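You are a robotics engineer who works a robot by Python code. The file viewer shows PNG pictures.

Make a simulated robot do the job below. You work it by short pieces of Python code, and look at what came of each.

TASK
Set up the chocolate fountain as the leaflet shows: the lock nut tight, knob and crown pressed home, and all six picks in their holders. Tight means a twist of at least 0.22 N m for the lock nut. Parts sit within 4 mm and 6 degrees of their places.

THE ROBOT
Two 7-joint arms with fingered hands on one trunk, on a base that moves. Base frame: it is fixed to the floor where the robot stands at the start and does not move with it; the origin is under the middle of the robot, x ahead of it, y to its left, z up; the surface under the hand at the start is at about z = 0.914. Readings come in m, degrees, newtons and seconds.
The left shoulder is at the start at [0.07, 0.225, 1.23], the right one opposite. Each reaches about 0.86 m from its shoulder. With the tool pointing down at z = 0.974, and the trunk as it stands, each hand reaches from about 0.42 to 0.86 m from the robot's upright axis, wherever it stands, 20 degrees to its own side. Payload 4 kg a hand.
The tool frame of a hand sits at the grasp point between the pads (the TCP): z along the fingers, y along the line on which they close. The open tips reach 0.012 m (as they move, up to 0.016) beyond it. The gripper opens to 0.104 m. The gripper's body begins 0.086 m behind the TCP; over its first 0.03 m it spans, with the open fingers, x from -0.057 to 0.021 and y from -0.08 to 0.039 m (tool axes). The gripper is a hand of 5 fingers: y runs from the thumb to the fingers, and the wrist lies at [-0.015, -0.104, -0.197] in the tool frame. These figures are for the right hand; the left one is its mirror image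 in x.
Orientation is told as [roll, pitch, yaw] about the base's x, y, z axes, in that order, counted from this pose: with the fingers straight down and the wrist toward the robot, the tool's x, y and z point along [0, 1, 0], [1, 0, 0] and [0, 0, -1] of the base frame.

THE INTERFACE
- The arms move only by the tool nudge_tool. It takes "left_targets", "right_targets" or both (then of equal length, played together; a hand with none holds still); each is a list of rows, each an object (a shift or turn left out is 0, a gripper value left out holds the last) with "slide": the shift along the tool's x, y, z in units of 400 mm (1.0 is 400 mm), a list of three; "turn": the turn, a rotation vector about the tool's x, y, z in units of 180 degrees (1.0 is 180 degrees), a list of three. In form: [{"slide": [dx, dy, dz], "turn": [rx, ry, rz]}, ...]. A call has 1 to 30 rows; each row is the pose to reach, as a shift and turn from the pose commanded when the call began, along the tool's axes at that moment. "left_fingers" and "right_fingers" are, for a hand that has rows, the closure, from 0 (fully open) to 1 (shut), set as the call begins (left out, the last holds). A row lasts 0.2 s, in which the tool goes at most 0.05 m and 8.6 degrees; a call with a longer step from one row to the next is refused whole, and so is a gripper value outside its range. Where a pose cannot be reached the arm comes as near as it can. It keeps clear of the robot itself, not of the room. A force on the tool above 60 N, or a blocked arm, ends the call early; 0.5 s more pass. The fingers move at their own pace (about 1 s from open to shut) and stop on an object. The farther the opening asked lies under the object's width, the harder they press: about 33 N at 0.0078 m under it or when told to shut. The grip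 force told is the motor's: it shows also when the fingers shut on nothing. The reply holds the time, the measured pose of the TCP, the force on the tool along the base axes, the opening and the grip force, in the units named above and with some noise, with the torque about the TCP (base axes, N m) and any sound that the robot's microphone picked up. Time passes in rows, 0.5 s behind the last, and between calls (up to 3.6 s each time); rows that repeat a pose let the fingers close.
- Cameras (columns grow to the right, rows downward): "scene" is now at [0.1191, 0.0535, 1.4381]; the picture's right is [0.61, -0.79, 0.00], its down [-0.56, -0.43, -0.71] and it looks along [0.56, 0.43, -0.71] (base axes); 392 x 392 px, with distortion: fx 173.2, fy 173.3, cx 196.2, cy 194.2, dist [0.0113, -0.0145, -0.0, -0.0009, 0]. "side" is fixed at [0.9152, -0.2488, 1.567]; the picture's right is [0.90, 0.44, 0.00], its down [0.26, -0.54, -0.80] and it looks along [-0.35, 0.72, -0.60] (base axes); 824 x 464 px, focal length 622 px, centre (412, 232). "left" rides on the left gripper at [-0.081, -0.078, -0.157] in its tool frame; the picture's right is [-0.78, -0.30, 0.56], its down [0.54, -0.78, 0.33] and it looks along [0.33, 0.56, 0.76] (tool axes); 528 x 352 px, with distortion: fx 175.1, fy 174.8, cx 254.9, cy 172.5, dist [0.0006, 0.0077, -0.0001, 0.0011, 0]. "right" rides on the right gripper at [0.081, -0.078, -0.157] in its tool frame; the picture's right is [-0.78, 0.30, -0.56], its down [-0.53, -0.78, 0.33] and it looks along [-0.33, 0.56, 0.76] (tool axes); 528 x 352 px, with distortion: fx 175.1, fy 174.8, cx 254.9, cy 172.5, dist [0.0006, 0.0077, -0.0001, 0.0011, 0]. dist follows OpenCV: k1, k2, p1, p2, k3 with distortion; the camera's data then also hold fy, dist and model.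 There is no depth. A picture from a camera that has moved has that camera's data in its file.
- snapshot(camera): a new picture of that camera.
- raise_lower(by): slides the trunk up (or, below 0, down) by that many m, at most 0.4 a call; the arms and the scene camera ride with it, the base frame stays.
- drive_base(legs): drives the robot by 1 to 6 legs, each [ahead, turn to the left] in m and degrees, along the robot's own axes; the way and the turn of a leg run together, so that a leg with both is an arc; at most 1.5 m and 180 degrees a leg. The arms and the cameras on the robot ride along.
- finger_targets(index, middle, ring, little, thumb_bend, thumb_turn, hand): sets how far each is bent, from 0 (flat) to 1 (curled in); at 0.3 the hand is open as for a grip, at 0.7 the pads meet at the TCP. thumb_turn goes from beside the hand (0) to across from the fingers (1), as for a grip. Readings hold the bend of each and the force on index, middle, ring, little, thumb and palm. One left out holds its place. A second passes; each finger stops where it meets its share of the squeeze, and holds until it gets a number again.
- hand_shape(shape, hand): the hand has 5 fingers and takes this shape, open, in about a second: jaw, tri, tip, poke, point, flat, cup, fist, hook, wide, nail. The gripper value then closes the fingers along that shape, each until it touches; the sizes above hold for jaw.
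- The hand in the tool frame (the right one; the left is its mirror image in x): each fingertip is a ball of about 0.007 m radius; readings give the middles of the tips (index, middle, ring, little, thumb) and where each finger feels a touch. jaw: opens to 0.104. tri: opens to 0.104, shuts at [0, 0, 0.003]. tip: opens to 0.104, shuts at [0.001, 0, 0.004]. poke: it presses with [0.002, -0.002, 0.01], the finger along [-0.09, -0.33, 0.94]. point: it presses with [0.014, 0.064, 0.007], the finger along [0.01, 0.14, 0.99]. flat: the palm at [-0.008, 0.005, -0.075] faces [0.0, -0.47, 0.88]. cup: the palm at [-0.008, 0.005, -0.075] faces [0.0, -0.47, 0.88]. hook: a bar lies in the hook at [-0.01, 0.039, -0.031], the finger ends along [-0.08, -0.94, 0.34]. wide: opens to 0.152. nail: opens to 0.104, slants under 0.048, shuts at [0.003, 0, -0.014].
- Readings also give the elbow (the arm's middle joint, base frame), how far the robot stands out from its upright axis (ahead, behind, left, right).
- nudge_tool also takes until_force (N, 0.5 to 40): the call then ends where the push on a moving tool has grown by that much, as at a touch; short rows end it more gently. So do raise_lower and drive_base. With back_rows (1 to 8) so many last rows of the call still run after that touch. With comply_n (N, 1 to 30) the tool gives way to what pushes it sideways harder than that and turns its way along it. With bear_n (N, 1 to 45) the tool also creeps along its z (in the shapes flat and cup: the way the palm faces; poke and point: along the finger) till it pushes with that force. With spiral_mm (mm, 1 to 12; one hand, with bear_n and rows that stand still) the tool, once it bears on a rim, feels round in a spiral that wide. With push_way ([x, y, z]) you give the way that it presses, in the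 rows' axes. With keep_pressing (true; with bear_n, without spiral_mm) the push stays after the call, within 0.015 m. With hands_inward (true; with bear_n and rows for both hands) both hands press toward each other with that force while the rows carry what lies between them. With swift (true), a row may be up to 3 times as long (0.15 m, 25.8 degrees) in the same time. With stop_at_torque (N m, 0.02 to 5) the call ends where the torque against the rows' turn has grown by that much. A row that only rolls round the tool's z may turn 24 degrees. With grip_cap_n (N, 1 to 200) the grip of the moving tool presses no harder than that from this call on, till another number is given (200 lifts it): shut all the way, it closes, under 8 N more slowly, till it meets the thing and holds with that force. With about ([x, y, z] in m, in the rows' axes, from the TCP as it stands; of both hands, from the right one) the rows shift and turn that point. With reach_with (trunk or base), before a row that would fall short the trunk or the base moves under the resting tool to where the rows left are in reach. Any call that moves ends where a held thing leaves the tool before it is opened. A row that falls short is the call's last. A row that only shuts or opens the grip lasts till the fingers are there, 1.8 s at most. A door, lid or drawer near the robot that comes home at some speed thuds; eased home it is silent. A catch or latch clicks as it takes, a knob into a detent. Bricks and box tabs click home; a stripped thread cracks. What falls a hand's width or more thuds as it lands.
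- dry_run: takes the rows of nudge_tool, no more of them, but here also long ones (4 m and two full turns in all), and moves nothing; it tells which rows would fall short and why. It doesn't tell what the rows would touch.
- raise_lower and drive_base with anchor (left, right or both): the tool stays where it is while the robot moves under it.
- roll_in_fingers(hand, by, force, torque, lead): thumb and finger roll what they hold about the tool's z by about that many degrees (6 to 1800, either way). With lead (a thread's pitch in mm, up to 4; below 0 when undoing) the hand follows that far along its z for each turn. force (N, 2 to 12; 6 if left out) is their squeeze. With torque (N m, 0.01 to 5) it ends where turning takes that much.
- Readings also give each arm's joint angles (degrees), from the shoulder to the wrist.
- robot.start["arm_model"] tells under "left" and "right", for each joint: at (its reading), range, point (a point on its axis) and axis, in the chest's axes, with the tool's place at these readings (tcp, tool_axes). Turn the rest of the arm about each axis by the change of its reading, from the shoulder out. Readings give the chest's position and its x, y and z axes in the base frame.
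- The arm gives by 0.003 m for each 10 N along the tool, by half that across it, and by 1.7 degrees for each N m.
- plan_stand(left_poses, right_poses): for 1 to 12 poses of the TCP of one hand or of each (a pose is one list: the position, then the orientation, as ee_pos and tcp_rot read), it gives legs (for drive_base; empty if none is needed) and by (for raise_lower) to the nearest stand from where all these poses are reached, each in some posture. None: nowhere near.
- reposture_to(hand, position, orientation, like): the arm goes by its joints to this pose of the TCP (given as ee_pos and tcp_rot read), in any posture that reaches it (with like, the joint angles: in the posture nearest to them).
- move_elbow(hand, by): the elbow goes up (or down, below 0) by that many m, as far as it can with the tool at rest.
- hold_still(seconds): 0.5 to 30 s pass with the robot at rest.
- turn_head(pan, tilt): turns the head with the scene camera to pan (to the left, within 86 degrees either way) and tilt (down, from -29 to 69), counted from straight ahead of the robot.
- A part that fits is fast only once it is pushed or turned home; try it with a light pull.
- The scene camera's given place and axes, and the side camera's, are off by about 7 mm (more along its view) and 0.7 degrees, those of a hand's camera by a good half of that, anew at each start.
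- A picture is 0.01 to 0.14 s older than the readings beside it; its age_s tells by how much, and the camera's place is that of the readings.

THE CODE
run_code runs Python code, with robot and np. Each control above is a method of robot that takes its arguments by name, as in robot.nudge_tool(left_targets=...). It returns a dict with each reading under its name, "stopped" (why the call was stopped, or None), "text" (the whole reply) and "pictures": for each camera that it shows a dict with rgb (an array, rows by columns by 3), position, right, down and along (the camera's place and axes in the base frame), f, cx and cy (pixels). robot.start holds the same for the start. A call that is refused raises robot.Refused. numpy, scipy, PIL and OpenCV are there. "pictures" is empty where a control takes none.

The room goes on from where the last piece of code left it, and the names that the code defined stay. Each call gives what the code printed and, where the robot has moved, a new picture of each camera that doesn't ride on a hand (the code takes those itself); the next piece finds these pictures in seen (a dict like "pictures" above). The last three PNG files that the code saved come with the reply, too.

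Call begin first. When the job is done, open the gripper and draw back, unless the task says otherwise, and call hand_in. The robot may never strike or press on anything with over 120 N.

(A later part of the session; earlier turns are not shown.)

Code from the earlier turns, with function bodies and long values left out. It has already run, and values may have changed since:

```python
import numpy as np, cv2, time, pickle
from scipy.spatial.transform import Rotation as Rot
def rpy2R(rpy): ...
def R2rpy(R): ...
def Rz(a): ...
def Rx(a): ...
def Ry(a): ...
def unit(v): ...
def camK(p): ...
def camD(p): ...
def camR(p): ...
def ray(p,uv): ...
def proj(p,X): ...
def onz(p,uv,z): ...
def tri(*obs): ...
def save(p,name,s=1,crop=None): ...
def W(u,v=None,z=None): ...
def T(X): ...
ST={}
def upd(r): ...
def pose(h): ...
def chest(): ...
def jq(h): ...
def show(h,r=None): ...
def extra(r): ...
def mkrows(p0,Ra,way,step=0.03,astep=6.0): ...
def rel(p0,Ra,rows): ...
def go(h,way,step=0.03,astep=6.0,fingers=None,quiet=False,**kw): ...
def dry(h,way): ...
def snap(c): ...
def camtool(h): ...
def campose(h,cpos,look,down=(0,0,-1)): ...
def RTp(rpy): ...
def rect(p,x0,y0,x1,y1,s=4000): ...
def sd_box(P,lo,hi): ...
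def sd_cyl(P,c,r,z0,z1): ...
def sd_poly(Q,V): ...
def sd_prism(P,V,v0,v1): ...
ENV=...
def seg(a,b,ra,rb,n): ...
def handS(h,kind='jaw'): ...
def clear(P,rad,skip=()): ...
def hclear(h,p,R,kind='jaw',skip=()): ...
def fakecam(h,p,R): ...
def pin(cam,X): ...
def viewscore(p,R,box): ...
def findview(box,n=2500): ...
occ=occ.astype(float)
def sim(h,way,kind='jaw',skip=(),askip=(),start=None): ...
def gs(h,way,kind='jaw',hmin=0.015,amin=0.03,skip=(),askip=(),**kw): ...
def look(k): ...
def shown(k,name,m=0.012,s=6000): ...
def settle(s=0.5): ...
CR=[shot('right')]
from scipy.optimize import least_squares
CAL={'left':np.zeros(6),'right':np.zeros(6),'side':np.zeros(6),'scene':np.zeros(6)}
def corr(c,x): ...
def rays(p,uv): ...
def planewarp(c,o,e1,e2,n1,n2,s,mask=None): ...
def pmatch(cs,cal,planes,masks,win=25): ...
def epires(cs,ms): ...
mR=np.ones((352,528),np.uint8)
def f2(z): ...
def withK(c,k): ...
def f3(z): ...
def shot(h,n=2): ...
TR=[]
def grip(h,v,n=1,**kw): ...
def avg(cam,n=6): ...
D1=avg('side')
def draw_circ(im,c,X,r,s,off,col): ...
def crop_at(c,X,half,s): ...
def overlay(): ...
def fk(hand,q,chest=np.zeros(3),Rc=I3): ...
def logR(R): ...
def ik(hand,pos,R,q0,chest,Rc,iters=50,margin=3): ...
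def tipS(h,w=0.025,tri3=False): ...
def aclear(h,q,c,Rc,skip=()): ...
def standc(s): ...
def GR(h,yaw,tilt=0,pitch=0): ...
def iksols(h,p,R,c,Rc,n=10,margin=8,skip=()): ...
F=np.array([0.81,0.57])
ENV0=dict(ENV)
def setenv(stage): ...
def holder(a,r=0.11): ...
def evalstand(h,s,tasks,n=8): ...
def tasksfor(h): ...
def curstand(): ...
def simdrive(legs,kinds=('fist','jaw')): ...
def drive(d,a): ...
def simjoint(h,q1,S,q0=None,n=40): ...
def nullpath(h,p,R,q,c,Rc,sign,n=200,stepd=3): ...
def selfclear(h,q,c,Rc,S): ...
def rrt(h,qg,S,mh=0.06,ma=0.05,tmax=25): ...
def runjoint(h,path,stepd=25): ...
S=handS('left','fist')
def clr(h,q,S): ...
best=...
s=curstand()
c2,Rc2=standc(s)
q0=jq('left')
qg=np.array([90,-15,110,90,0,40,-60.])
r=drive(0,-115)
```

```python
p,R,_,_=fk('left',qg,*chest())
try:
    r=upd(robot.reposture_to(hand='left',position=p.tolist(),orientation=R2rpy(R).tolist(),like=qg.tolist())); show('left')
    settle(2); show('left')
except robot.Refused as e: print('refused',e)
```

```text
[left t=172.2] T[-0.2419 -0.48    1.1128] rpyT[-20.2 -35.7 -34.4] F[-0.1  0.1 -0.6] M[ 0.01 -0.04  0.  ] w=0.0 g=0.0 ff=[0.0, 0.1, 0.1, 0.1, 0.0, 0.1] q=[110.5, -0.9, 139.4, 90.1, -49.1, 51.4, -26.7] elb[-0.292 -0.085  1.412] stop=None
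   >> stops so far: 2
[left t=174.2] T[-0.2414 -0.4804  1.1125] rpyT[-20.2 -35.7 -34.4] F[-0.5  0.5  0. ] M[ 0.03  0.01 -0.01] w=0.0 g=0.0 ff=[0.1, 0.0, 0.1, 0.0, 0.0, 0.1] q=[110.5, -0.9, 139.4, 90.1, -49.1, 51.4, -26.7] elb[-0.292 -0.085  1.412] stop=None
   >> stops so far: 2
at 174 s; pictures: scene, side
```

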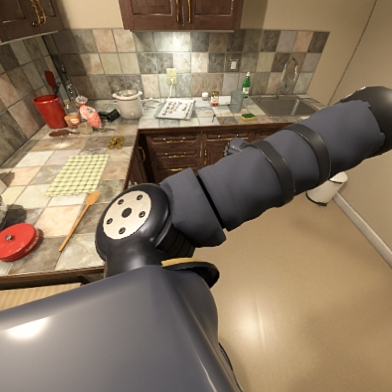

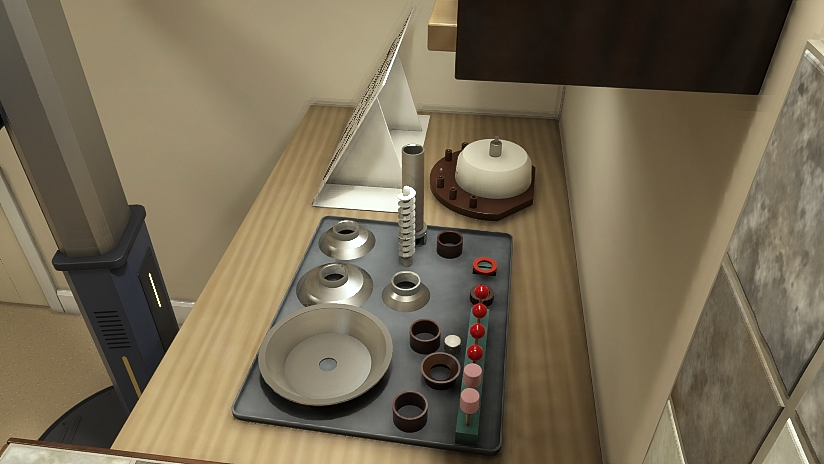

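```python
VS=np.array([0.035,0.226,-55.5,1.31])
def virt(p,R):
    cv_,Rv=standc(VS); c,Rc=chest(); M=Rc@Rv.T
    return c+M@(W(p)-cv_),M@R
def rehearse(way,S=None,stage=2):
    for p,R in way:
        ENV.clear(); ENV.update(ENV0)
        gs('left',virt(p,R),'fist',quiet=True,hmin=0.03); settle()
        setenv(stage); cv_,Rv=standc(VS); cv_[2]=chest()[0][2]; q=jq('left'); pp,RR,pts,_=fk('left',q,cv_,Rv)
        print(np.round(p,3),'err',round(np.linalg.norm(pose('left')[0]-virt(p,R)[0]),4),q,'elb',T(pts[3]).round(2),aclear('left',q,cv_,Rv),'chest z',ST['chest position'][2])
    ENV.clear(); ENV.update(ENV0)
rehearse([((0.78,0.12,1.05),GR('left',60,0)),((0.78,0.12,0.90),GR('left',60,0)),((0.78,0.15,1.05),GR('left',70,0)),((0.78,0.45,1.05),GR('left',80,0,10)),(np.r_[holder(0),1.0],GR('left',90,0,15)),(np.r_[holder(0),0.897],GR('left',90,0,15)),
 (np.r_[F,1.0],GR('left',70,0)),(np.r_[F,1.17],GR('left',115,40)),(np.r_[F,1.27],GR('left',100,80)),((0.7,0.33,1.05),GR('left',80,70)),((0.74,0.1,1.05),GR('left',60,20))])
```

```text
[0.78 0.12 1.05] err 0.0041 [116.3   7.4 147.1  76.7 -15.2  45.7 -76.3] elb [0.47 0.08 1.44] (0.0776, 'shelf', 14) chest z 1.3113
[0.78 0.12 0.9 ] err 0.0024 [ 93.6   9.1 147.7  63.1  -6.7  39.8 -72.9] elb [0.5  0.06 1.32] (0.1566, 'cstuff', 17) chest z 1.3121
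[0.78 0.15 1.05] err 0.0031 [112.8   5.8 138.2  75.6  -0.6  49.6 -79.9] elb [0.47 0.07 1.42] (0.0719, 'shelf', 14) chest z 1.3104
[0.78 0.45 1.05] err 0.0027 [ 132.4   39.6  122.2   83.9   -5.3   32.8 -102.3] elb [0.55 0.27 1.47] (0.0262, 'shelf', 12) chest z 1.3097
[0.7   0.579 1.   ] err 0.003 [ 148.4   55.7  106.    86.3   -3.6   25.1 -110.2] elb [0.55 0.38 1.45] (0.0634, 'leaflet', 17) chest z 1.3097
[0.7   0.579 0.897] err 0.0037 [ 128.2   68.4  125.9   77.    -9.7   19.  -101. ] elb [0.57 0.4  1.37] (0.0087, 'leaflet', 15) chest z 1.3097
[0.81 0.57 1.  ] err 0.0021 [ 124.    55.   123.7   71.   -16.7   21.  -104.5] elb [0.58 0.33 1.4 ] (0.05, 'shelf', 10) chest z 1.3097
[0.81 0.57 1.17] err 0.0019 [119.1  30.5 104.1  89.    9.2  20.6 -62.4] elb [0.55 0.2  1.44] (0.0224, 'shelf', 14) chest z 1.31
[0.81 0.57 1.27] err 0.0022 [117.5  26.1 101.9 110.3  19.9 -32.8 -52.4] elb [0.54 0.18 1.44] (0.0913, 'shelf', 13) chest z 1.31
[0.7  0.33 1.05] err 0.0022 [ 95.3   3.2 142.9 129.   44.5 -57.3 -53. ] elb [0.47 0.04 1.32] (0.1389, 'auger', 17) chest z 1.3089
[0.74 0.1  1.05] err 0.0023 [108.8 -17.9 128.9 101.2  37.6  19.4 -98.1] elb [ 0.36 -0.01  1.4 ] (0.161, 'shelf', 17) chest z 1.3117
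at 204 s; pictures: scene, side
```

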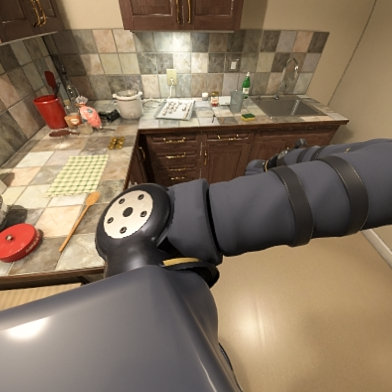

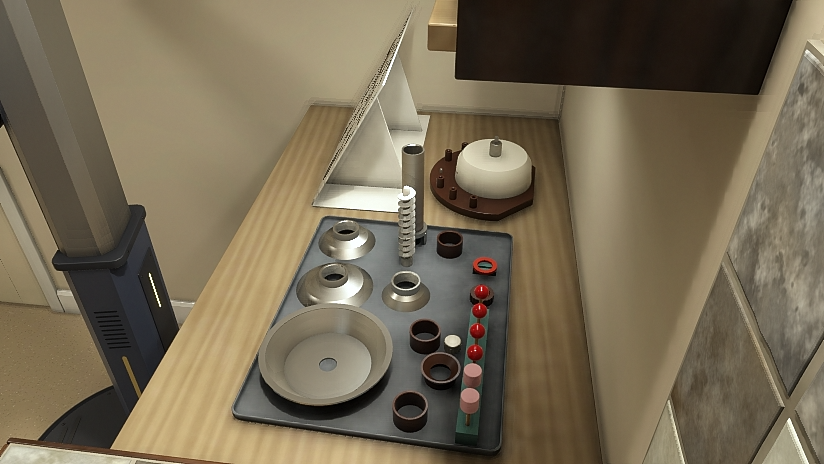

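```python
r=upd(robot.raise_lower(by=-0.05)); settle()
VS[3]=1.26
gs('left',virt((0.74,0.12,1.14),GR('left',60,30)),'fist')
settle(); a=-55.5-curstand()[2]; s=simdrive([[0,a]]); print(s)
if min(v[0] for v in s[1].values())>0.05: r=drive(0,a)
upd(robot.turn_head(pan=75,tilt=40)); show('left'); show('right')
```

```text
[left t=207.4] T[-0.3323 -0.3883  1.1431] rpyT[-29.6  -0.  -52.5] F[0.  0.1 0.6] M[-0.01 -0.03 -0.02] w=0.0 g=0.0 ff=[0.0, 0.0, 0.0, 0.1, 0.0, 0.1] q=[134.2, -16.3, 133.6, 111.0, 3.6, 15.6, -77.1] elb[-0.239  0.017  1.474] stop=None
   >> left joints allow a turn about the tool's z of: [0.0, -280.0] | stops so far: 2
   sim ((0.5342, 'counter', 28), (0.3637, 'counter', 0), np.float64(0.0), array([129., -20., 128., 111.,  29.,  17., -99.])) now arm (0.361, 'counter', 0)
(array([  0.0353,   0.2257, -55.5   ,   1.2599]), {'leftH': (0.0572, 'shelf', 5), 'leftA': (0.1284, 'shelf', 17), 'rightH': (0.28, 'counter', 21), 'rightA': (0.2048, 'lwall', 5)})
[  0.0331   0.2266 -52.3      1.2599] None stops so far: 2
[left t=214.4] T[0.7442 0.1523 1.1441] rpyT[-29.6  -0.1  62.7] F[-0.3  0.9  0.9] M[ 0.07 -0.01 -0.01] w=0.0 g=0.1 ff=[0.0, 0.0, 0.0, 0.0, 0.0, 0.1] q=[134.2, -16.2, 133.6, 111.0, 3.6, 15.5, -77.3] elb[0.338 0.067 1.476] stop=None
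   >> stops so far: 2
[right t=214.4] T[ 0.1012 -0.2779  1.1679] rpyT[  0.2   0.  -72.6] F[ 0.4 -0.7 -0.4] M[-0.01 -0.01  0.  ] w=0.0262 g=0.0 ff=[0.0, 0.1, 0.0, 0.0, 0.1, 0.1] q=[121.1, 64.3, -100.6, 134.5, -105.3, 92.3, -92.0] elb[-0.245 -0.253  1.343] stop=None
   >> stops so far: 2
at 214 s; pictures: scene, side
```

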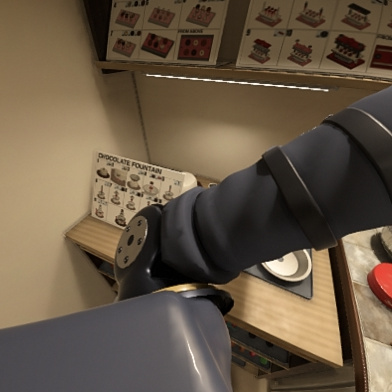

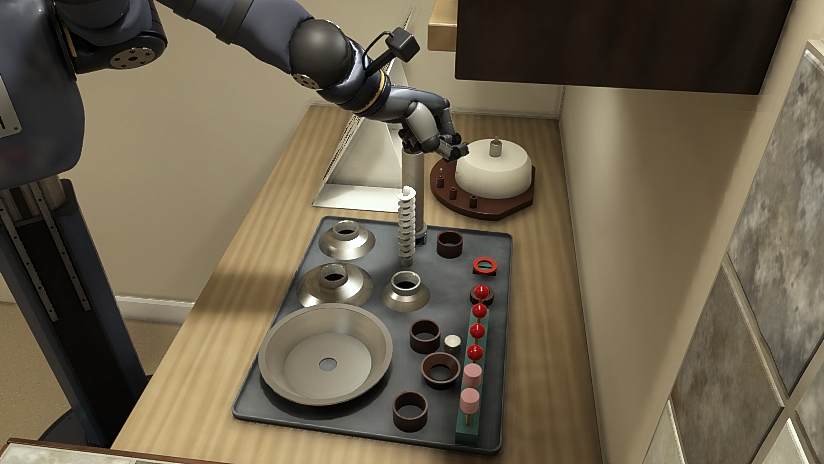

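```python
ENV.clear(); ENV.update(ENV0); ENV['base']=lambda P:sd_cyl(P,F,0.13,0.87,0.915); ENV['dome']=lambda P:sd_cyl(P,F,0.08,0.87,0.99)
SV=[]
def survey(poses,S='fist',**kw):
    for p,R in poses:
        try: gs('left',(W(p),R),S,quiet=True,hmin=0.025,amin=0.035,**kw); SV.append(shot('left')); print(p,jq('left'),aclear('left',jq('left'),*chest()))
        except RuntimeError: pass
survey([((0.75,0.17,1.0),GR('left',60,0)),((0.69,0.10,0.99),GR('left',95,0)),((0.72,0.02,1.0),GR('left',70,20)),((0.84,0.08,1.0),GR('left',25,15)),((0.83,0.2,1.0),GR('left',20,0)),((0.81,0.27,1.03),GR('left',45,25)),((0.82,0.37,1.02),GR('left',60,10))])
def sheet(cs,n=3,s=1.0,name='a.png'):
    ims=[c['rgb'] if isinstance(c,dict) else c for c in cs]
    while len(ims)%n: ims.append(ims[0]*0)
    save(np.vstack([np.hstack(ims[i:i+n]) for i in range(0,len(ims),n)]),name,s)
sheet(SV)
```

```text
(0.75, 0.17, 1.0) [120.3   3.8 145.6  89.1 -15.8  36.9 -76.9] (0.1252, 'shelf', 13)
(0.69, 0.1, 0.99) [112.7  -2.7 146.8  75.    3.5  67.3 -53.6] (0.146, 'shelf', 13)
(0.72, 0.02, 1.0) [113.9 -16.1 146.8  83.2  -6.8  40.9 -47.5] (0.1382, 'cstuff', 17)
(0.84, 0.08, 1.0) [ 117.7   10.1  147.3   81.1   -2.8    7.  -112.6] (0.1091, 'shelf', 12)
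(0.83, 0.2, 1.0) [ 121.7   16.3  141.7   87.2   -5.7    8.5 -129.7] (0.0903, 'shelf', 12)
(0.81, 0.27, 1.03) [ 132.3   20.6  136.   105.8    4.5  -12.9 -116. ] (0.1055, 'shelf', 12)
(0.82, 0.37, 1.02) [ 123.9   22.6  127.    92.6    6.4   11.8 -112.2] (0.0774, 'shelf', 12)
at 230 s; pictures: scene, side, a.png
```

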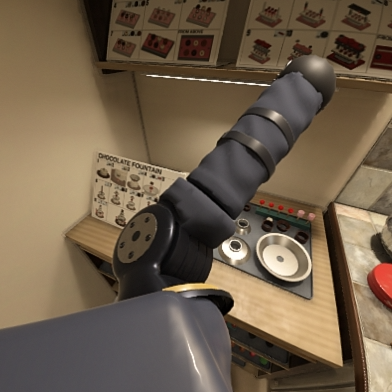

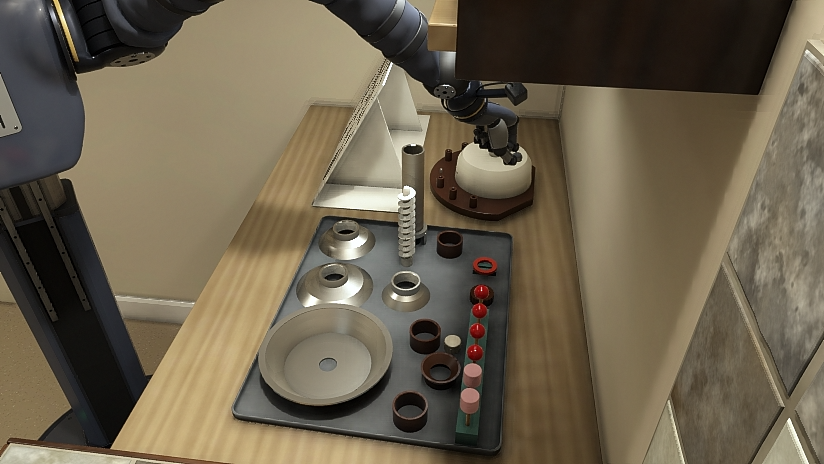

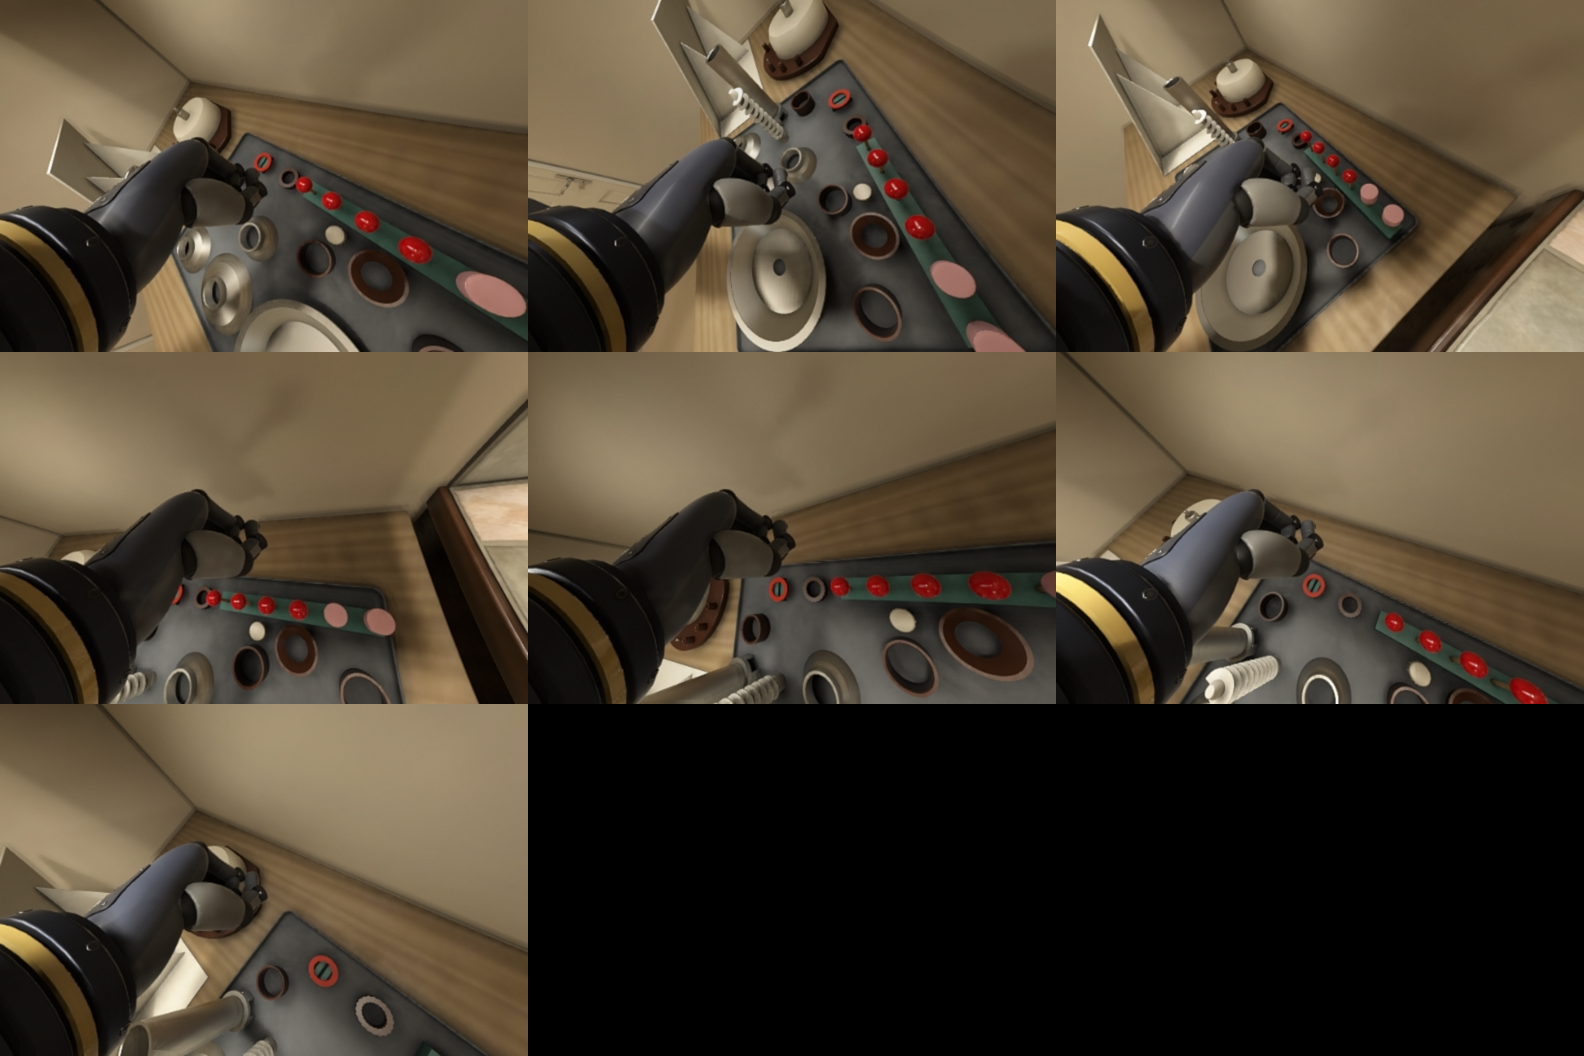

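```python
n0=len(SV)
survey([((0.78,0.42,1.04),GR('left',95,10)),((0.72,0.50,1.05),GR('left',105,10)),((0.73,0.60,1.06),GR('left',100,10,10)),((0.76,0.68,1.08),GR('left',85,10,10)),((0.82,0.66,1.08),GR('left',60,20,10)),((0.84,0.58,1.08),GR('left',70,30,0)),((0.80,0.45,1.04),GR('left',125,10))])
sheet(SV[n0:])
```

```text
(0.78, 0.42, 1.04) [114.1  17.5 116.6  88.6  18.7  37.4 -91.3] (0.0763, 'shelf', 12)
NOT MOVED ((0.024, 'leaflet', 12), (0.0768, 'shelf', 12), np.float64(0.0), array([119.,  22., 111.,  98.,  19.,  33., -94.]))
(0.73, 0.6, 1.06) [ 140.6   41.   101.7   87.8   14.3   29.7 -111.7] (0.0648, 'shelf', 13)
(0.76, 0.68, 1.08) [ 157.1   52.3   91.9   70.9   11.3   32.2 -132.6] (0.0577, 'shelf', 14)
NOT MOVED ((0.0624, 'shelf', 0), (0.0581, 'shelf', 14), np.float64(0.0074), array([ 167.,   59.,   92.,   61.,   29.,   30., -169.]))
(0.84, 0.58, 1.08) [ 155.6   46.5  107.3   86.4   11.    -1.8 -131.3] (0.0733, 'shelf', 13)
(0.8, 0.45, 1.04) [101.1  27.3 108.   63.8  30.1  69.9 -73.1] (0.0743, 'shelf', 11)
at 241 s; pictures: scene, side, a.png
```

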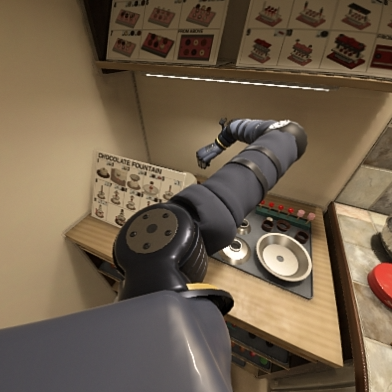

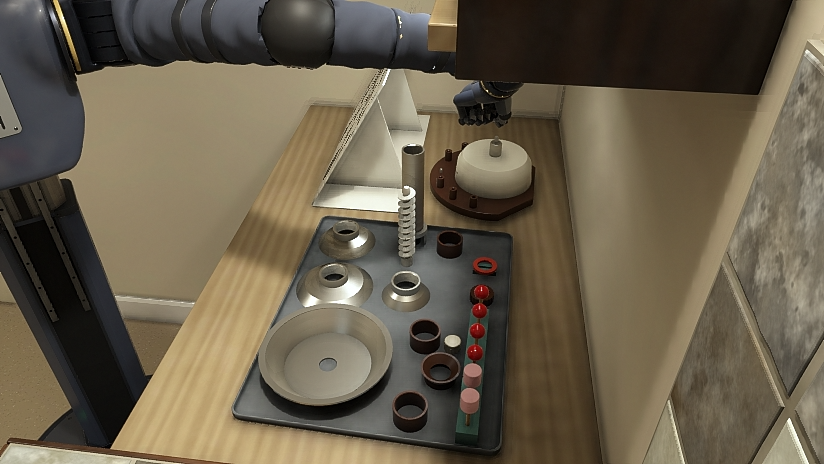

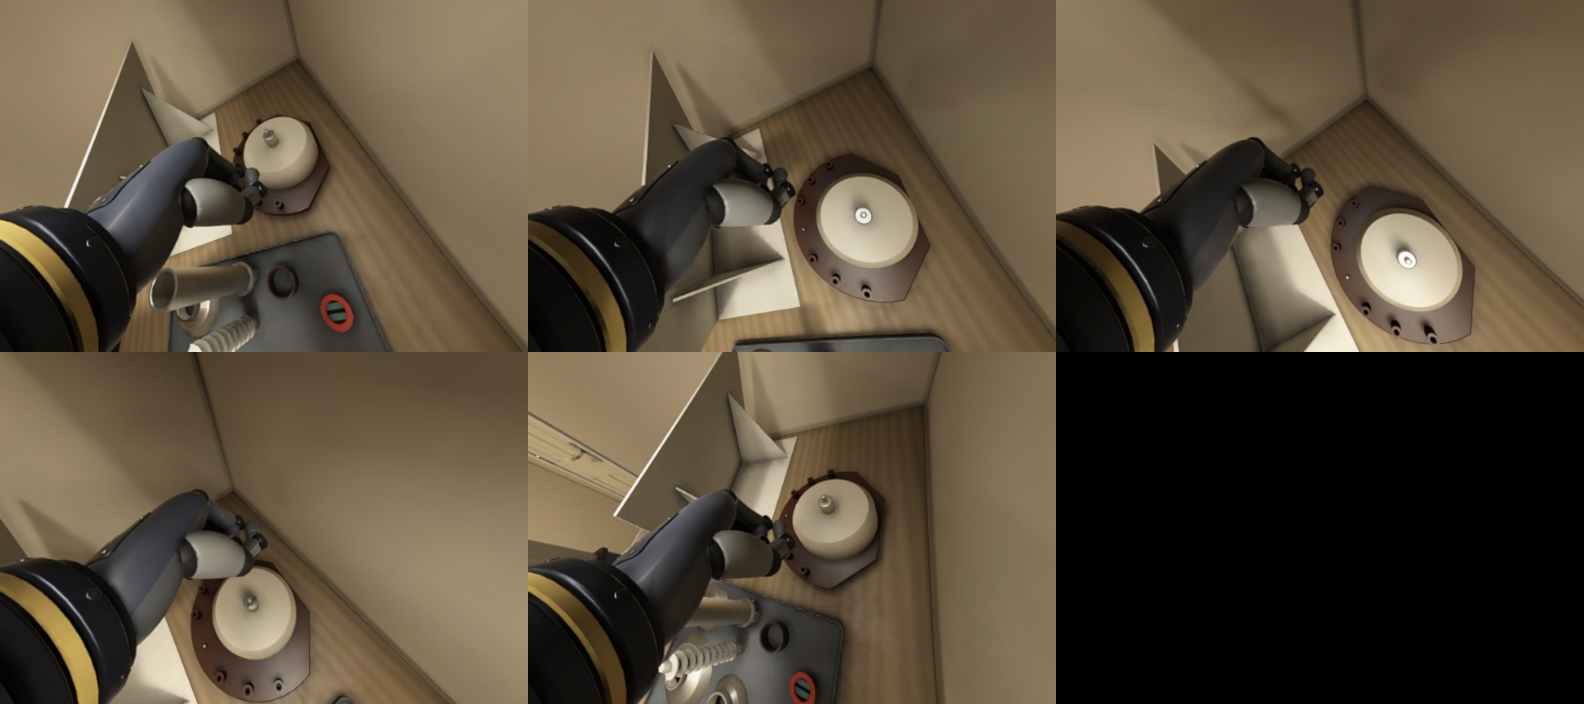

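```python
TRr=TR
def s5(x,y): return (250+(x+0.5)/5-0.5,130+(y+0.5)/5-0.5)
def t0_(x,y): return ((x+.5)/1.6-.5,(y+.5)/1.6-.5)
def t1_(x,y): return ((x-845+.5)/1.6-.5,(y+.5)/1.6-.5)
G={}
for n,a,b,c_ in [('r1',(1158,810),(288,103),(1255,188)),('r2',(1148,903),(316,131),(1272,212)),('r3',(1138,1003),(341,158),None),('r4',(1126,1112),(366,184),None),
  ('p1',(1115,1200),(390,203),None),('p2',(1100,1325),(412,226),None),('knob',(1014,1054),(292,182),(1242,246)),('seal',(1175,677),(190,51),(1181,139)),('nut',(1160,818),(239,101),(1208,178)),
  ('sA',(1000,543),None,(1129,115)),('sB',(876,1002),(262,190),(1222,255)),('sC',(801,1377),(350,274),None),('crown',(954,1188),(323,217),(1262,281)),
  ('tS',(779,754),(138,127),(1153,203)),('tL',(417,714),None,(1049,250)),('tM',(480,493),None,(936,137)),('bowlh',(390,1172),(211,320),(1181,363)),('bowlr',(378,1122),(178,326),(1180,371)),('aug',(783,288),None,(1122,45))]:
    obs=[(D1,s5(*a))]+([(TR[0],t0_(*b))] if b else [])+([(TR[1],t1_(*c_))] if c_ else [])
    X,e=tri(*obs); G[n]=T(X); print(n,G[n],e)
```

```text
r1 [0.8006 0.1637 0.9341] [0.0028 0.001  0.002 ]
r2 [0.799  0.1232 0.9342] [0.003  0.0002 0.0029]
r3 [0.7985 0.0849 0.9337] [0.0018 0.0018]
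r4 [0.7967 0.0439 0.9339] [0.0019 0.0019]
p1 [0.7951 0.0073 0.9408] [0.0017 0.0017]
p2 [ 0.7934 -0.0322  0.9403] [0.0012 0.0012]
knob [0.763  0.1118 0.8789] [0.003  0.0014 0.0017]
seal [0.8059 0.2939 0.8772] [0.0034 0.0015 0.0019]
nut [0.8032 0.2254 0.8742] [0.0033 0.001  0.0027]
sA [0.7413 0.3365 0.8956] [0.0044 0.0044]
sB [0.7201 0.1205 0.8856] [0.0039 0.0011 0.0035]
sC [ 0.7153 -0.0151  0.8846] [0.0022 0.0022]
crown [0.7496 0.0549 0.8828] [0.0032 0.0014 0.0042]
tS [0.6788 0.2195 0.8952] [0.0022 0.0012 0.001 ]
tL [0.5579 0.222  0.8979] [0.0022 0.0022]
tM [0.5536 0.3455 0.8972] [0.0016 0.0016]
bowlh [0.5863 0.0549 0.869 ] [0.0014 0.0002 0.0014]
bowlr [0.5742 0.0603 0.8849] [0.0097 0.0104 0.0079]
aug [0.6706 0.3008 1.0206] [0.0033 0.0033]
at 241 s; pictures: none, as the robot has not moved
```

```python
h8=r'''
from scipy.ndimage import map_coordinates
def fproj(c,X,M=None,pos=None):
    M=camR(c) if M is None else M; pos=c['position'] if pos is None else pos
    Xc=(X-pos)@M; z=np.maximum(Xc[...,2],1e-3); x=Xc[...,0]/z; y=Xc[...,1]/z; k=c.get('dist',np.zeros(5)); r2=x*x+y*y; g=1+k[0]*r2+k[1]*r2*r2
    return np.stack([(x*g+2*k[2]*x*y+k[3]*(r2+2*x*x))*c['f']+c['cx'],(y*g+k[2]*(r2+2*y*y)+2*k[3]*x*y)*c.get('fy',c['f'])+c['cy']],-1)
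def chan(c,kind):
    im=c['rgb'].astype(np.float32)
    if kind=='red': return (im[...,0]-im[...,1])
    if kind=='log': return 60*np.log(im.mean(2)+10)
    return im.mean(2)
def ring(f,pos,th,dr=0):
    """f: kind 'c' horizontal circle or 's' sphere; x=(u,v,z,r) in table frame; th=0 points away from the camera"""
    C=W(f['x'][:3]); r=f['x'][3]+dr; d=C-pos
    if f['k']=='c':
        a=unit([d[0],d[1],0]); b=np.array([-a[1],a[0],0])
    else:
        D=np.linalg.norm(d); n=d/D; b=unit(np.cross([0,0,1.],n)); a=np.cross(n,b); C=C-n*r*r/D; r=r*np.sqrt(1-r*r/D/D)
    return C+r*(np.cos(th)[:,None]*a+np.sin(th)[:,None]*b)
def findedges(c,f,rng_=2.5,n=36,mask=None,ming=4):
    th=np.linspace(-np.pi,np.pi,n,endpoint=False)
    if 'arc' in f: th=th[(np.abs(np.degrees(th))>=f['arc'][0])&(np.abs(np.degrees(th))<=f['arc'][1])]
    pos=np.array(c['position']); M=camR(c); X=ring(f,pos,th)
    if ((X-pos)@M[:,2]).min()<0.03: return None
    u=fproj(c,X,M); t=fproj(c,ring(f,pos,th+0.01),M)-u; t/=np.linalg.norm(t,axis=1,keepdims=True)+1e-12; nr=np.c_[t[:,1],-t[:,0]]
    o=fproj(c,ring(f,pos,th,1e-4),M)-u; nr*=np.sign((nr*o).sum(1))[:,None]
    H,Wd=c['rgb'].shape[:2]; ok=(u[:,0]>4)&(u[:,0]<Wd-5)&(u[:,1]>4)&(u[:,1]<H-5)
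    if mask is not None: ok[ok]=mask[u[ok,1].astype(int),u[ok,0].astype(int)]>0
    if ok.sum()<4: return None
    th,u,nr=th[ok],u[ok],nr[ok]; s=np.arange(-rng_-0.5,rng_+0.51,0.1); P=u[:,None]+s[None,:,None]*nr[:,None]
    key='_'+f.get('ch','gray')
    if key not in c: c[key]=cv2.GaussianBlur(chan(c,f.get('ch','gray')),(0,0),0.5)
    v=map_coordinates(c[key],[P[...,1],P[...,0]],order=3,mode='nearest'); g=(v[:,:-10]-v[:,10:]); pol=f.get('pol',0); g=np.abs(g) if pol==0 else g*pol
    i=g.argmax(1); k=(i>0)&(i<g.shape[1]-1)&(g.max(1)>ming)
    if k.sum()<4: return None
    return th[k],(u+s[5:-5][i][:,None]*nr)[k],nr[k]
def edgeres(c,f,e,M=None,pos=None):
    pos=np.array(c['position']) if pos is None else pos
    return ((fproj(c,ring(f,pos,e[0]),M,pos)-e[1])*e[2]).sum(1)
def drawf(im,c,f,s=1,off=(0,0),col=(0,255,0),n=48):
    u=(fproj(c,ring(f,np.array(c['position']),np.linspace(0,2*np.pi,n,endpoint=False)))-off)*s+(s-1)/2
    for a in u:
        if np.abs(a).max()<1e4: cv2.circle(im,(int(a[0]*16),int(a[1]*16)),14,col,-1,cv2.LINE_AA,4)
def vcam(c,X,half,size=300,up=(0,0,1)):
    """virtual pinhole view, looking at X (base frame), half width in m"""
    pos=np.array(c['position']); a=unit(X-pos); up=np.array(up,float)
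    if abs(a@unit(up))>0.97: up=W(1,0,0)
    r=unit(np.cross(a,up)); d=np.cross(a,r); f=size/2/(half/np.linalg.norm(X-pos))
    v=dict(position=pos,right=r,down=d,along=a,f=f,cx=(size-1)/2,cy=(size-1)/2,dist=np.zeros(5))
    gx,gy=np.meshgrid((np.arange(size)-v['cx'])/f,(np.arange(size)-v['cy'])/f)
    uv=fproj(c,pos+a+gx[...,None]*r+gy[...,None]*d).astype(np.float32)
    v['rgb']=cv2.remap(c['rgb'],uv[...,0],uv[...,1],cv2.INTER_CUBIC); return v
def gam(im,g=0.7): return (255*(im/255.)**g).astype(np.uint8)
def views_of(cs,X,half,fs=(),size=300,n=5,name='a.png',g=0.75,pts=()):
    ims=[]
    for i,c in enumerate(cs):
        v=vcam(c,W(X),half,size); im=gam(v['rgb'],g)
        for f in fs: drawf(im,v,f)
        for P in pts:
            a=fproj(v,W(P)); cv2.drawMarker(im,(int(round(a[0])),int(round(a[1]))),(0,255,255),cv2.MARKER_CROSS,7,1)
        cv2.putText(im,str(i),(3,15),0,0.5,(255,255,0),1); ims.append(im)
    sheet(ims,min(n,len(ims)),1,name)
def C(u,v,z,r,**k): return dict(k='c',x=np.array([u,v,z,r],float),**k)
def SP(u,v,z,r,**k): return dict(k='s',x=np.array([u,v,z,r],float),**k)
'''
open('h8.py','w').write(h8); exec(h8)
mL=(1-cv2.dilate(occ.astype(np.uint8),np.ones((3,3),np.uint8))).astype(np.uint8)
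D2=avg('side')
views_of(SV[7:12]+[D2],(0.81,0.565,0.91),0.14,size=520,n=3,fs=[C(0.81,0.565,0.875,0.078),C(0.81,0.565,0.94,0.066)])
```

```text
at 241 s; pictures: a.png
```

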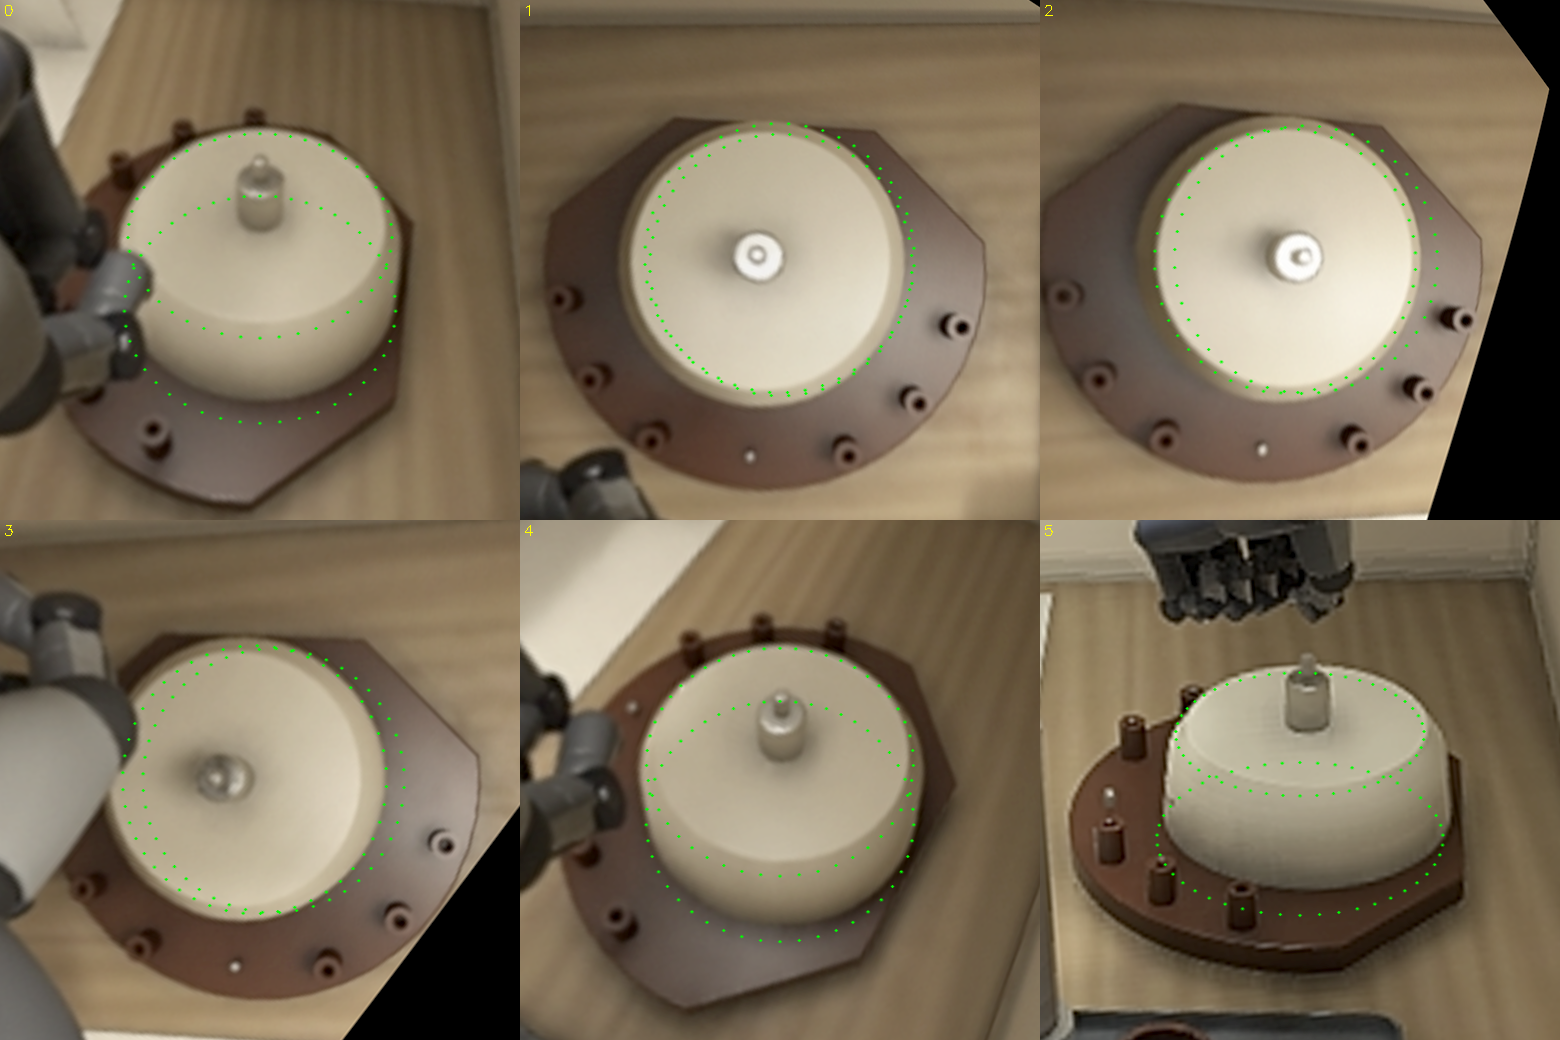

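```python
cs=SV[7:12]+[D2]; vs=[vcam(c,W(0.81,0.565,0.91),0.14,520) for c in cs]
clk=[dict(sp=(260,161),h76=(153,429),hm30=(120,160),hm53=(183,126),hm76=(255,113),cR=(251,502),cBR=(394,403)),
dict(sp=(757,254),hm76=(561,299),hm53=(591,379),hm30=(651,440),pin=(750,457),h30=(847,455),h53=(918,402),h76=(961,326),cBL=(675,118),cBR=(875,130),cR=(984,241),cL=(551,215)),
dict(sp=(1303,257),hm76=(1063,295),hm53=(1099,380),hm30=(1166,440),pin=(1262,450),h30=(1360,444),h53=(1425,392),h76=(1465,319),cBL=(1180,103),cBR=(1383,126),cR=(1480,238)),
dict(hm53=(84,889),hm30=(140,947),pin=(235,967),h30=(327,969),h53=(400,921),h76=(445,845),cBL=(160,633),cBR=(364,640),cR=(478,755)),
dict(sp=(782,695),hm30=(691,640),hm53=(763,622),hm76=(836,627),pin=(632,707),h76=(616,919),cR=(688,1007),cBR=(860,958),cBL=(955,783),cL=(910,662)),
dict(sp=(1308,658),hm53=(1191,691),hm30=(1132,722),pin=(1109,794),h30=(1110,824),h53=(1161,864),h76=(1242,888),cR=(1340,947),cBR=(1463,878),cBL=(1461,762))]
def v2src(v,c,uv):
    o,d=ray(v,uv); return fproj(c,o+d)
IM=[dict(c['raw'],hand='left') for c in SV]+[dict(D1,hand='side')]+[dict(c['raw'],hand='right') for c in TR]+[dict(CR[i],hand='right') for i in(0,1,2,3,4,10,11)]
iS=len(SV)
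PO=[]
for k,(d,v,c) in enumerate(zip(clk,vs,cs)):
    for n,uv in d.items(): PO.append((7+k if k<5 else iS,n,v2src(v,c,np.array(uv)-[520*(k%3),520*(k//3)])))
PT={n:T(tri(*[(IM[i],uv) for i,m,uv in PO if m==n])[0]) for n in set(p[1] for p in PO)}
FE={n:SP(*G[n],0.009,ch='red',pol=1) for n in('r1','r2','r3','r4')}
FE['seal']=C(*G['seal'],0.0175,ch='red',pol=1); FE['knob']=C(*G['knob'],0.011,pol=1,arc=(0,110)); FE['bowlh']=C(*G['bowlh'],0.011,pol=-1)
masks={'left':mL,'right':mR,'side':None}
mounts={'left':np.zeros(6),'right':CAL['right'].copy(),'side':np.zeros(6)}; PP=np.zeros((len(IM),6))
def camnow(i): return corr(IM[i],mounts[IM[i]['hand']]+PP[i])
from scipy.sparse import lil_matrix
def ba(rng_,fs=0.3):
    global PP
    E=[]
    for i in range(len(IM)):
        c=camnow(i)
        for n,f in FE.items():
            e=findedges(c,f,rng_*(1.5 if IM[i]['hand']=='side' else 1),24,masks[IM[i]['hand']],8)
            if e is not None and len(e[0])>=8: E.append((i,n,e))
    pn=list(PT); fn=list(FE); hs=['left','right','side']; N=len(IM)
    z0=np.concatenate([mounts[h] for h in hs]+[PP.ravel()]+[PT[n] for n in pn]+[FE[n]['x'] for n in fn]); M0=[camR(c) for c in IM]
    def unpack(z):
        m={h:z[6*k:6*k+6] for k,h in enumerate(hs)}; pp=z[18:18+6*N].reshape(N,6); o=18+6*N
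        return m,pp,{n:z[o+3*k:o+3*k+3] for k,n in enumerate(pn)},{n:dict(FE[n],x=z[o+3*len(pn)+4*k:o+3*len(pn)+4*k+4]) for k,n in enumerate(fn)}
    def res(z):
        m,pp,pt,fe=unpack(z); xs=np.array([m[c['hand']] for c in IM])+pp; Rs=Rot.from_rotvec(xs[:,3:]).as_matrix()
        Ms=[M0[i]@Rs[i] for i in range(N)]; Ps=[IM[i]['position']+M0[i]@xs[i,:3] for i in range(N)]
        r=[(fproj(IM[i],W(pt[n]),Ms[i],Ps[i])-uv) for i,n,uv in PO]+[0.5*edgeres(IM[i],fe[n],e,Ms[i],Ps[i]) for i,n,e in E]
        r=np.concatenate(r); r=np.sign(r)*fs*np.sqrt(np.log1p((r/fs)**2))
        sd=np.r_[[0.0006]*3,[0.0013]*3]; w=np.ones((N,1)); w[iS]=100
        return np.r_[r,(0.2*pp/sd*w).ravel(),0.2*m['left']/np.r_[[0.003]*3,[0.005]*3],0.2*(m['right']-CAL['right'])/sd,0.2*m['side']/np.r_[[0.007]*3,[0.012]*3]]
    sol=least_squares(res,z0,x_scale=1e-3,max_nfev=12); m,pp,pt,fe=unpack(sol.x)
    mounts.update(m); PP=pp; PT.update(pt); FE.update(fe)
    print(len(E),'med',np.median(np.abs(sol.fun[:2*len(PO)])),np.median(np.abs(sol.fun[2*len(PO):-6*N-18])),{h:(m[h]*np.r_[[1000]*3,[57.3]*3]).round(2) for h in hs})
t0=time.time()
for g in(5,3,2): ba(g)
print(time.time()-t0)
for n in sorted(PT): print(n,PT[n])
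for n in FE: print(n,FE[n]['x'])
print((PP*np.r_[[1000]*3,[57.3]*3]).round(2))
```

```text
101 med 0.09931012007199133 0.11523898108699834 {'left': array([ 5.27,  1.18,  0.07, -0.24, -0.04,  0.26]), 'right': array([3.04, 3.51, 1.37, 0.09, 0.21, 0.18]), 'side': array([-2.65, -2.78,  6.82, -0.48,  0.04, -0.07])}
101 med 0.09491603399601223 0.10030329734492888 {'left': array([ 5.33,  1.13,  0.19, -0.28, -0.03,  0.25]), 'right': array([2.98, 3.45, 1.23, 0.09, 0.23, 0.17]), 'side': array([-3.49, -3.39,  7.09, -0.53,  0.08, -0.13])}
101 med 0.09525888372491159 0.09807758442272559 {'left': array([ 5.38,  1.1 ,  0.2 , -0.28, -0.04,  0.26]), 'right': array([2.99, 3.45, 1.23, 0.08, 0.23, 0.17]), 'side': array([-3.27, -3.5 ,  7.01, -0.54,  0.07, -0.12])}
99.42418193817139
cBL [0.9003 0.6241 0.8748]
cBR [0.8918 0.5039 0.8761]
cL [0.8419 0.6971 0.8753]
cR [0.8253 0.4415 0.8768]
h30 [0.7078 0.5246 0.8981]
h53 [0.7355 0.4858 0.8981]
h76 [0.7767 0.4619 0.8991]
hm30 [0.7154 0.6314 0.8977]
hm53 [0.7484 0.6651 0.8984]
hm76 [0.7927 0.6833 0.8982]
pin [0.703  0.5782 0.8835]
sp [0.812  0.5705 0.971 ]
r1 [0.7997 0.1608 0.9344 0.0101]
r2 [0.7982 0.121  0.9343 0.0102]
r3 [0.7967 0.0812 0.9341 0.0103]
r4 [0.7953 0.0415 0.9337 0.0104]
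seal [0.8048 0.2905 0.8774 0.0206]
knob [0.7628 0.1099 0.8788 0.0121]
bowlh [0.5868 0.0527 0.8668 0.0126]
[[ 0.89 -0.78  0.49  0.03  0.01 -0.06]
 [ 1.44 -0.32  0.42  0.07  0.09 -0.03]
 [-0.29 -1.21 -0.32  0.09  0.03 -0.01]
 [-0.27  1.26  0.21 -0.06  0.    0.  ]
 [ 0.08 -0.16  0.56 -0.03 -0.02 -0.03]
 [-0.24  0.26 -0.02 -0.   -0.04  0.02]
 [-0.2   0.03 -0.3  -0.01 -0.01  0.01]
 [-0.38  0.33 -0.67 -0.11  0.02  0.03]
 [-0.    0.1   0.25  0.04 -0.01  0.02]
 [-0.39  0.06  0.48 -0.02 -0.03  0.02]
 [ 0.03  0.12 -0.47 -0.04 -0.03 -0.03]
 [-0.44  0.34 -0.64  0.03 -0.02  0.08]
 [-0.   -0.    0.   -0.    0.   -0.  ]
 [ 0.29  0.25  0.09 -0.05  0.03 -0.03]
 [-0.19 -0.42  0.38  0.   -0.01  0.01]
 [-0.12 -0.54  0.04  0.11  0.02 -0.02]
 [ 0.29  0.73 -0.21 -0.04  0.01 -0.03]
 [ 0.31  0.39 -0.1  -0.08  0.04  0.  ]
 [ 0.09  0.17 -0.1  -0.04  0.01  0.05]
 [-0.04 -0.14 -0.5   0.06 -0.02 -0.02]
 [ 0.16  0.24 -0.06 -0.03  0.02 -0.  ]
 [-0.28 -0.25 -0.17 -0.03 -0.02  0.06]]
at 241 s; pictures: none, as the robot has not moved
```

```python
CAL.update({k:v.copy() for k,v in mounts.items()})
CM=[camnow(i) for i in range(len(IM))]; DS=CM[iS]
h9=r'''
def fit(fs,cams,rngs=(2.5,1.5,1.2),fix=(),ming=4,verbose=True,usemask=True):
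    """concentric circles share u,v; fix: list of (index of circle, index of x)"""
    for g in rngs:
        E=[]
        for c in cams:
            for k,f in enumerate(fs):
                e=findedges(c,f,g*(1.3 if c['hand']=='side' else 1),48,masks.get(c['hand']) if usemask else None,ming)
                if e is not None: E.append((c,k,e,camR(c),np.array(c['position'])))
        free=[(k,j) for k in range(len(fs)) for j in(2,3) if (k,j) not in fix]
        z0=np.r_[fs[0]['x'][:2],[fs[k]['x'][j] for k,j in free]]
        def put(z):
            for f in fs: f['x'][:2]=z[:2]
            for (k,j),a in zip(free,z[2:]): fs[k]['x'][j]=a
        def res(z):
            put(z); return np.concatenate([edgeres(c,fs[k],e,M,p) for c,k,e,M,p in E]+[(z-z0)*50])
        sol=least_squares(res,z0,loss='cauchy',f_scale=0.3,x_scale=1e-3,max_nfev=15); put(sol.x)
    if verbose: print([f['x'].round(4).tolist() for f in fs],'n',len(sol.fun),'med',np.median(np.abs(sol.fun)).round(2))
    return fs
def bestcams(X,cams,n=6):
    out=[]
    for i,c in enumerate(cams):
        Xb=W(X); u=fproj(c,Xb); H,Wd=c['rgb'].shape[:2]
        if (Xb-c['position'])@camR(c)[:,2]<0.05 or not(15<u[0]<Wd-15 and 15<u[1]<H-15): continue
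        m=masks.get(c['hand'])
        if m is not None and m[int(u[1])-10:int(u[1])+10,int(u[0])-10:int(u[0])+10].min()==0: continue
        out.append((-np.linalg.norm(fproj(c,Xb+[0.001,0,0])-u)*np.linalg.norm(fproj(c,Xb+[0,0.001,0])-u)*(3 if c['hand']=='side' else 1),i))
    return [cams[i] for _,i in sorted(out)[:n]]
def partsheet(items,name='a.png',size=260,n=6,g=0.7):
    rows=[]
    for X,half,fs,cs in items:
        ims=[]
        for c in cs[:n]:
            v=vcam(c,W(X),half,size); im=gam(v['rgb'],g)
            for f in fs: drawf(im,v,f,n=28)
            ims.append(im)
        while len(ims)<n: ims.append(ims[0]*0)
        rows.append(np.hstack(ims))
    save(np.vstack(rows),name)
'''
open('h9.py','w').write(h9); exec(h9)
ZT=0.864; P={}; items=[]
for n,uv in [('sA',(0.741,0.333)),('sB',(0.720,0.118)),('sC',(0.715,-0.017))]:
    cs=bestcams(np.r_[uv,0.88],CM)
    P[n]=fit([C(*uv,0.89,0.021,arc=(0,85),ch='log'),C(*uv,0.89,0.018,pol=-1,ch='red'),C(*uv,ZT,0.021,arc=(100,180),pol=-1)],cs); items.append((np.r_[uv,0.88],0.04,P[n],cs))
uv=(0.7495,0.053); cs=bestcams(np.r_[uv,0.88],CM); P['crown']=fit([C(*uv,0.885,0.026,ch='red',pol=1),C(*uv,ZT,0.021,arc=(120,180),pol=-1)],cs); items.append((np.r_[uv,0.88],0.04,P['crown'],cs))
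uv=(0.803,0.223); cs=bestcams(np.r_[uv,0.87],CM); P['nut']=fit([C(*uv,0.876,0.0175,ch='log'),C(*uv,0.876,0.011,pol=-1,ch='log')],cs); items.append((np.r_[uv,0.87],0.035,P['nut'],cs))
uv=(0.7628,0.11); cs=bestcams(np.r_[uv,0.87],CM); P['knob']=fit([C(*uv,0.879,0.012,pol=1,arc=(0,100)),C(*uv,ZT,0.012,arc=(120,180))],cs); items.append((np.r_[uv,0.87],0.03,P['knob'],cs))
partsheet(items)
```

```text
[[0.7405, 0.3402, 0.8889, 0.02], [0.7405, 0.3402, 0.8896, 0.0188], [0.7405, 0.3402, 0.863, 0.023]] n 496 med 0.16
[[0.7211, 0.1151, 0.8902, 0.0198], [0.7211, 0.1151, 0.8904, 0.0191], [0.7211, 0.1151, 0.8633, 0.023]] n 513 med 0.18
[[0.7158, -0.0209, 0.8887, 0.0205], [0.7158, -0.0209, 0.8909, 0.0191], [0.7158, -0.0209, 0.8642, 0.0233]] n 508 med 0.2
[[0.7497, 0.0523, 0.8847, 0.028], [0.7497, 0.0523, 0.8644, 0.0235]] n 320 med 0.21
[[0.8021, 0.2204, 0.8777, 0.0192], [0.8021, 0.2204, 0.8771, 0.0123]] n 516 med 0.2
[[0.7629, 0.1099, 0.8788, 0.0121], [0.7629, 0.1099, 0.8618, 0.0116]] n 214 med 0.1
at 241 s; pictures: a.png
```

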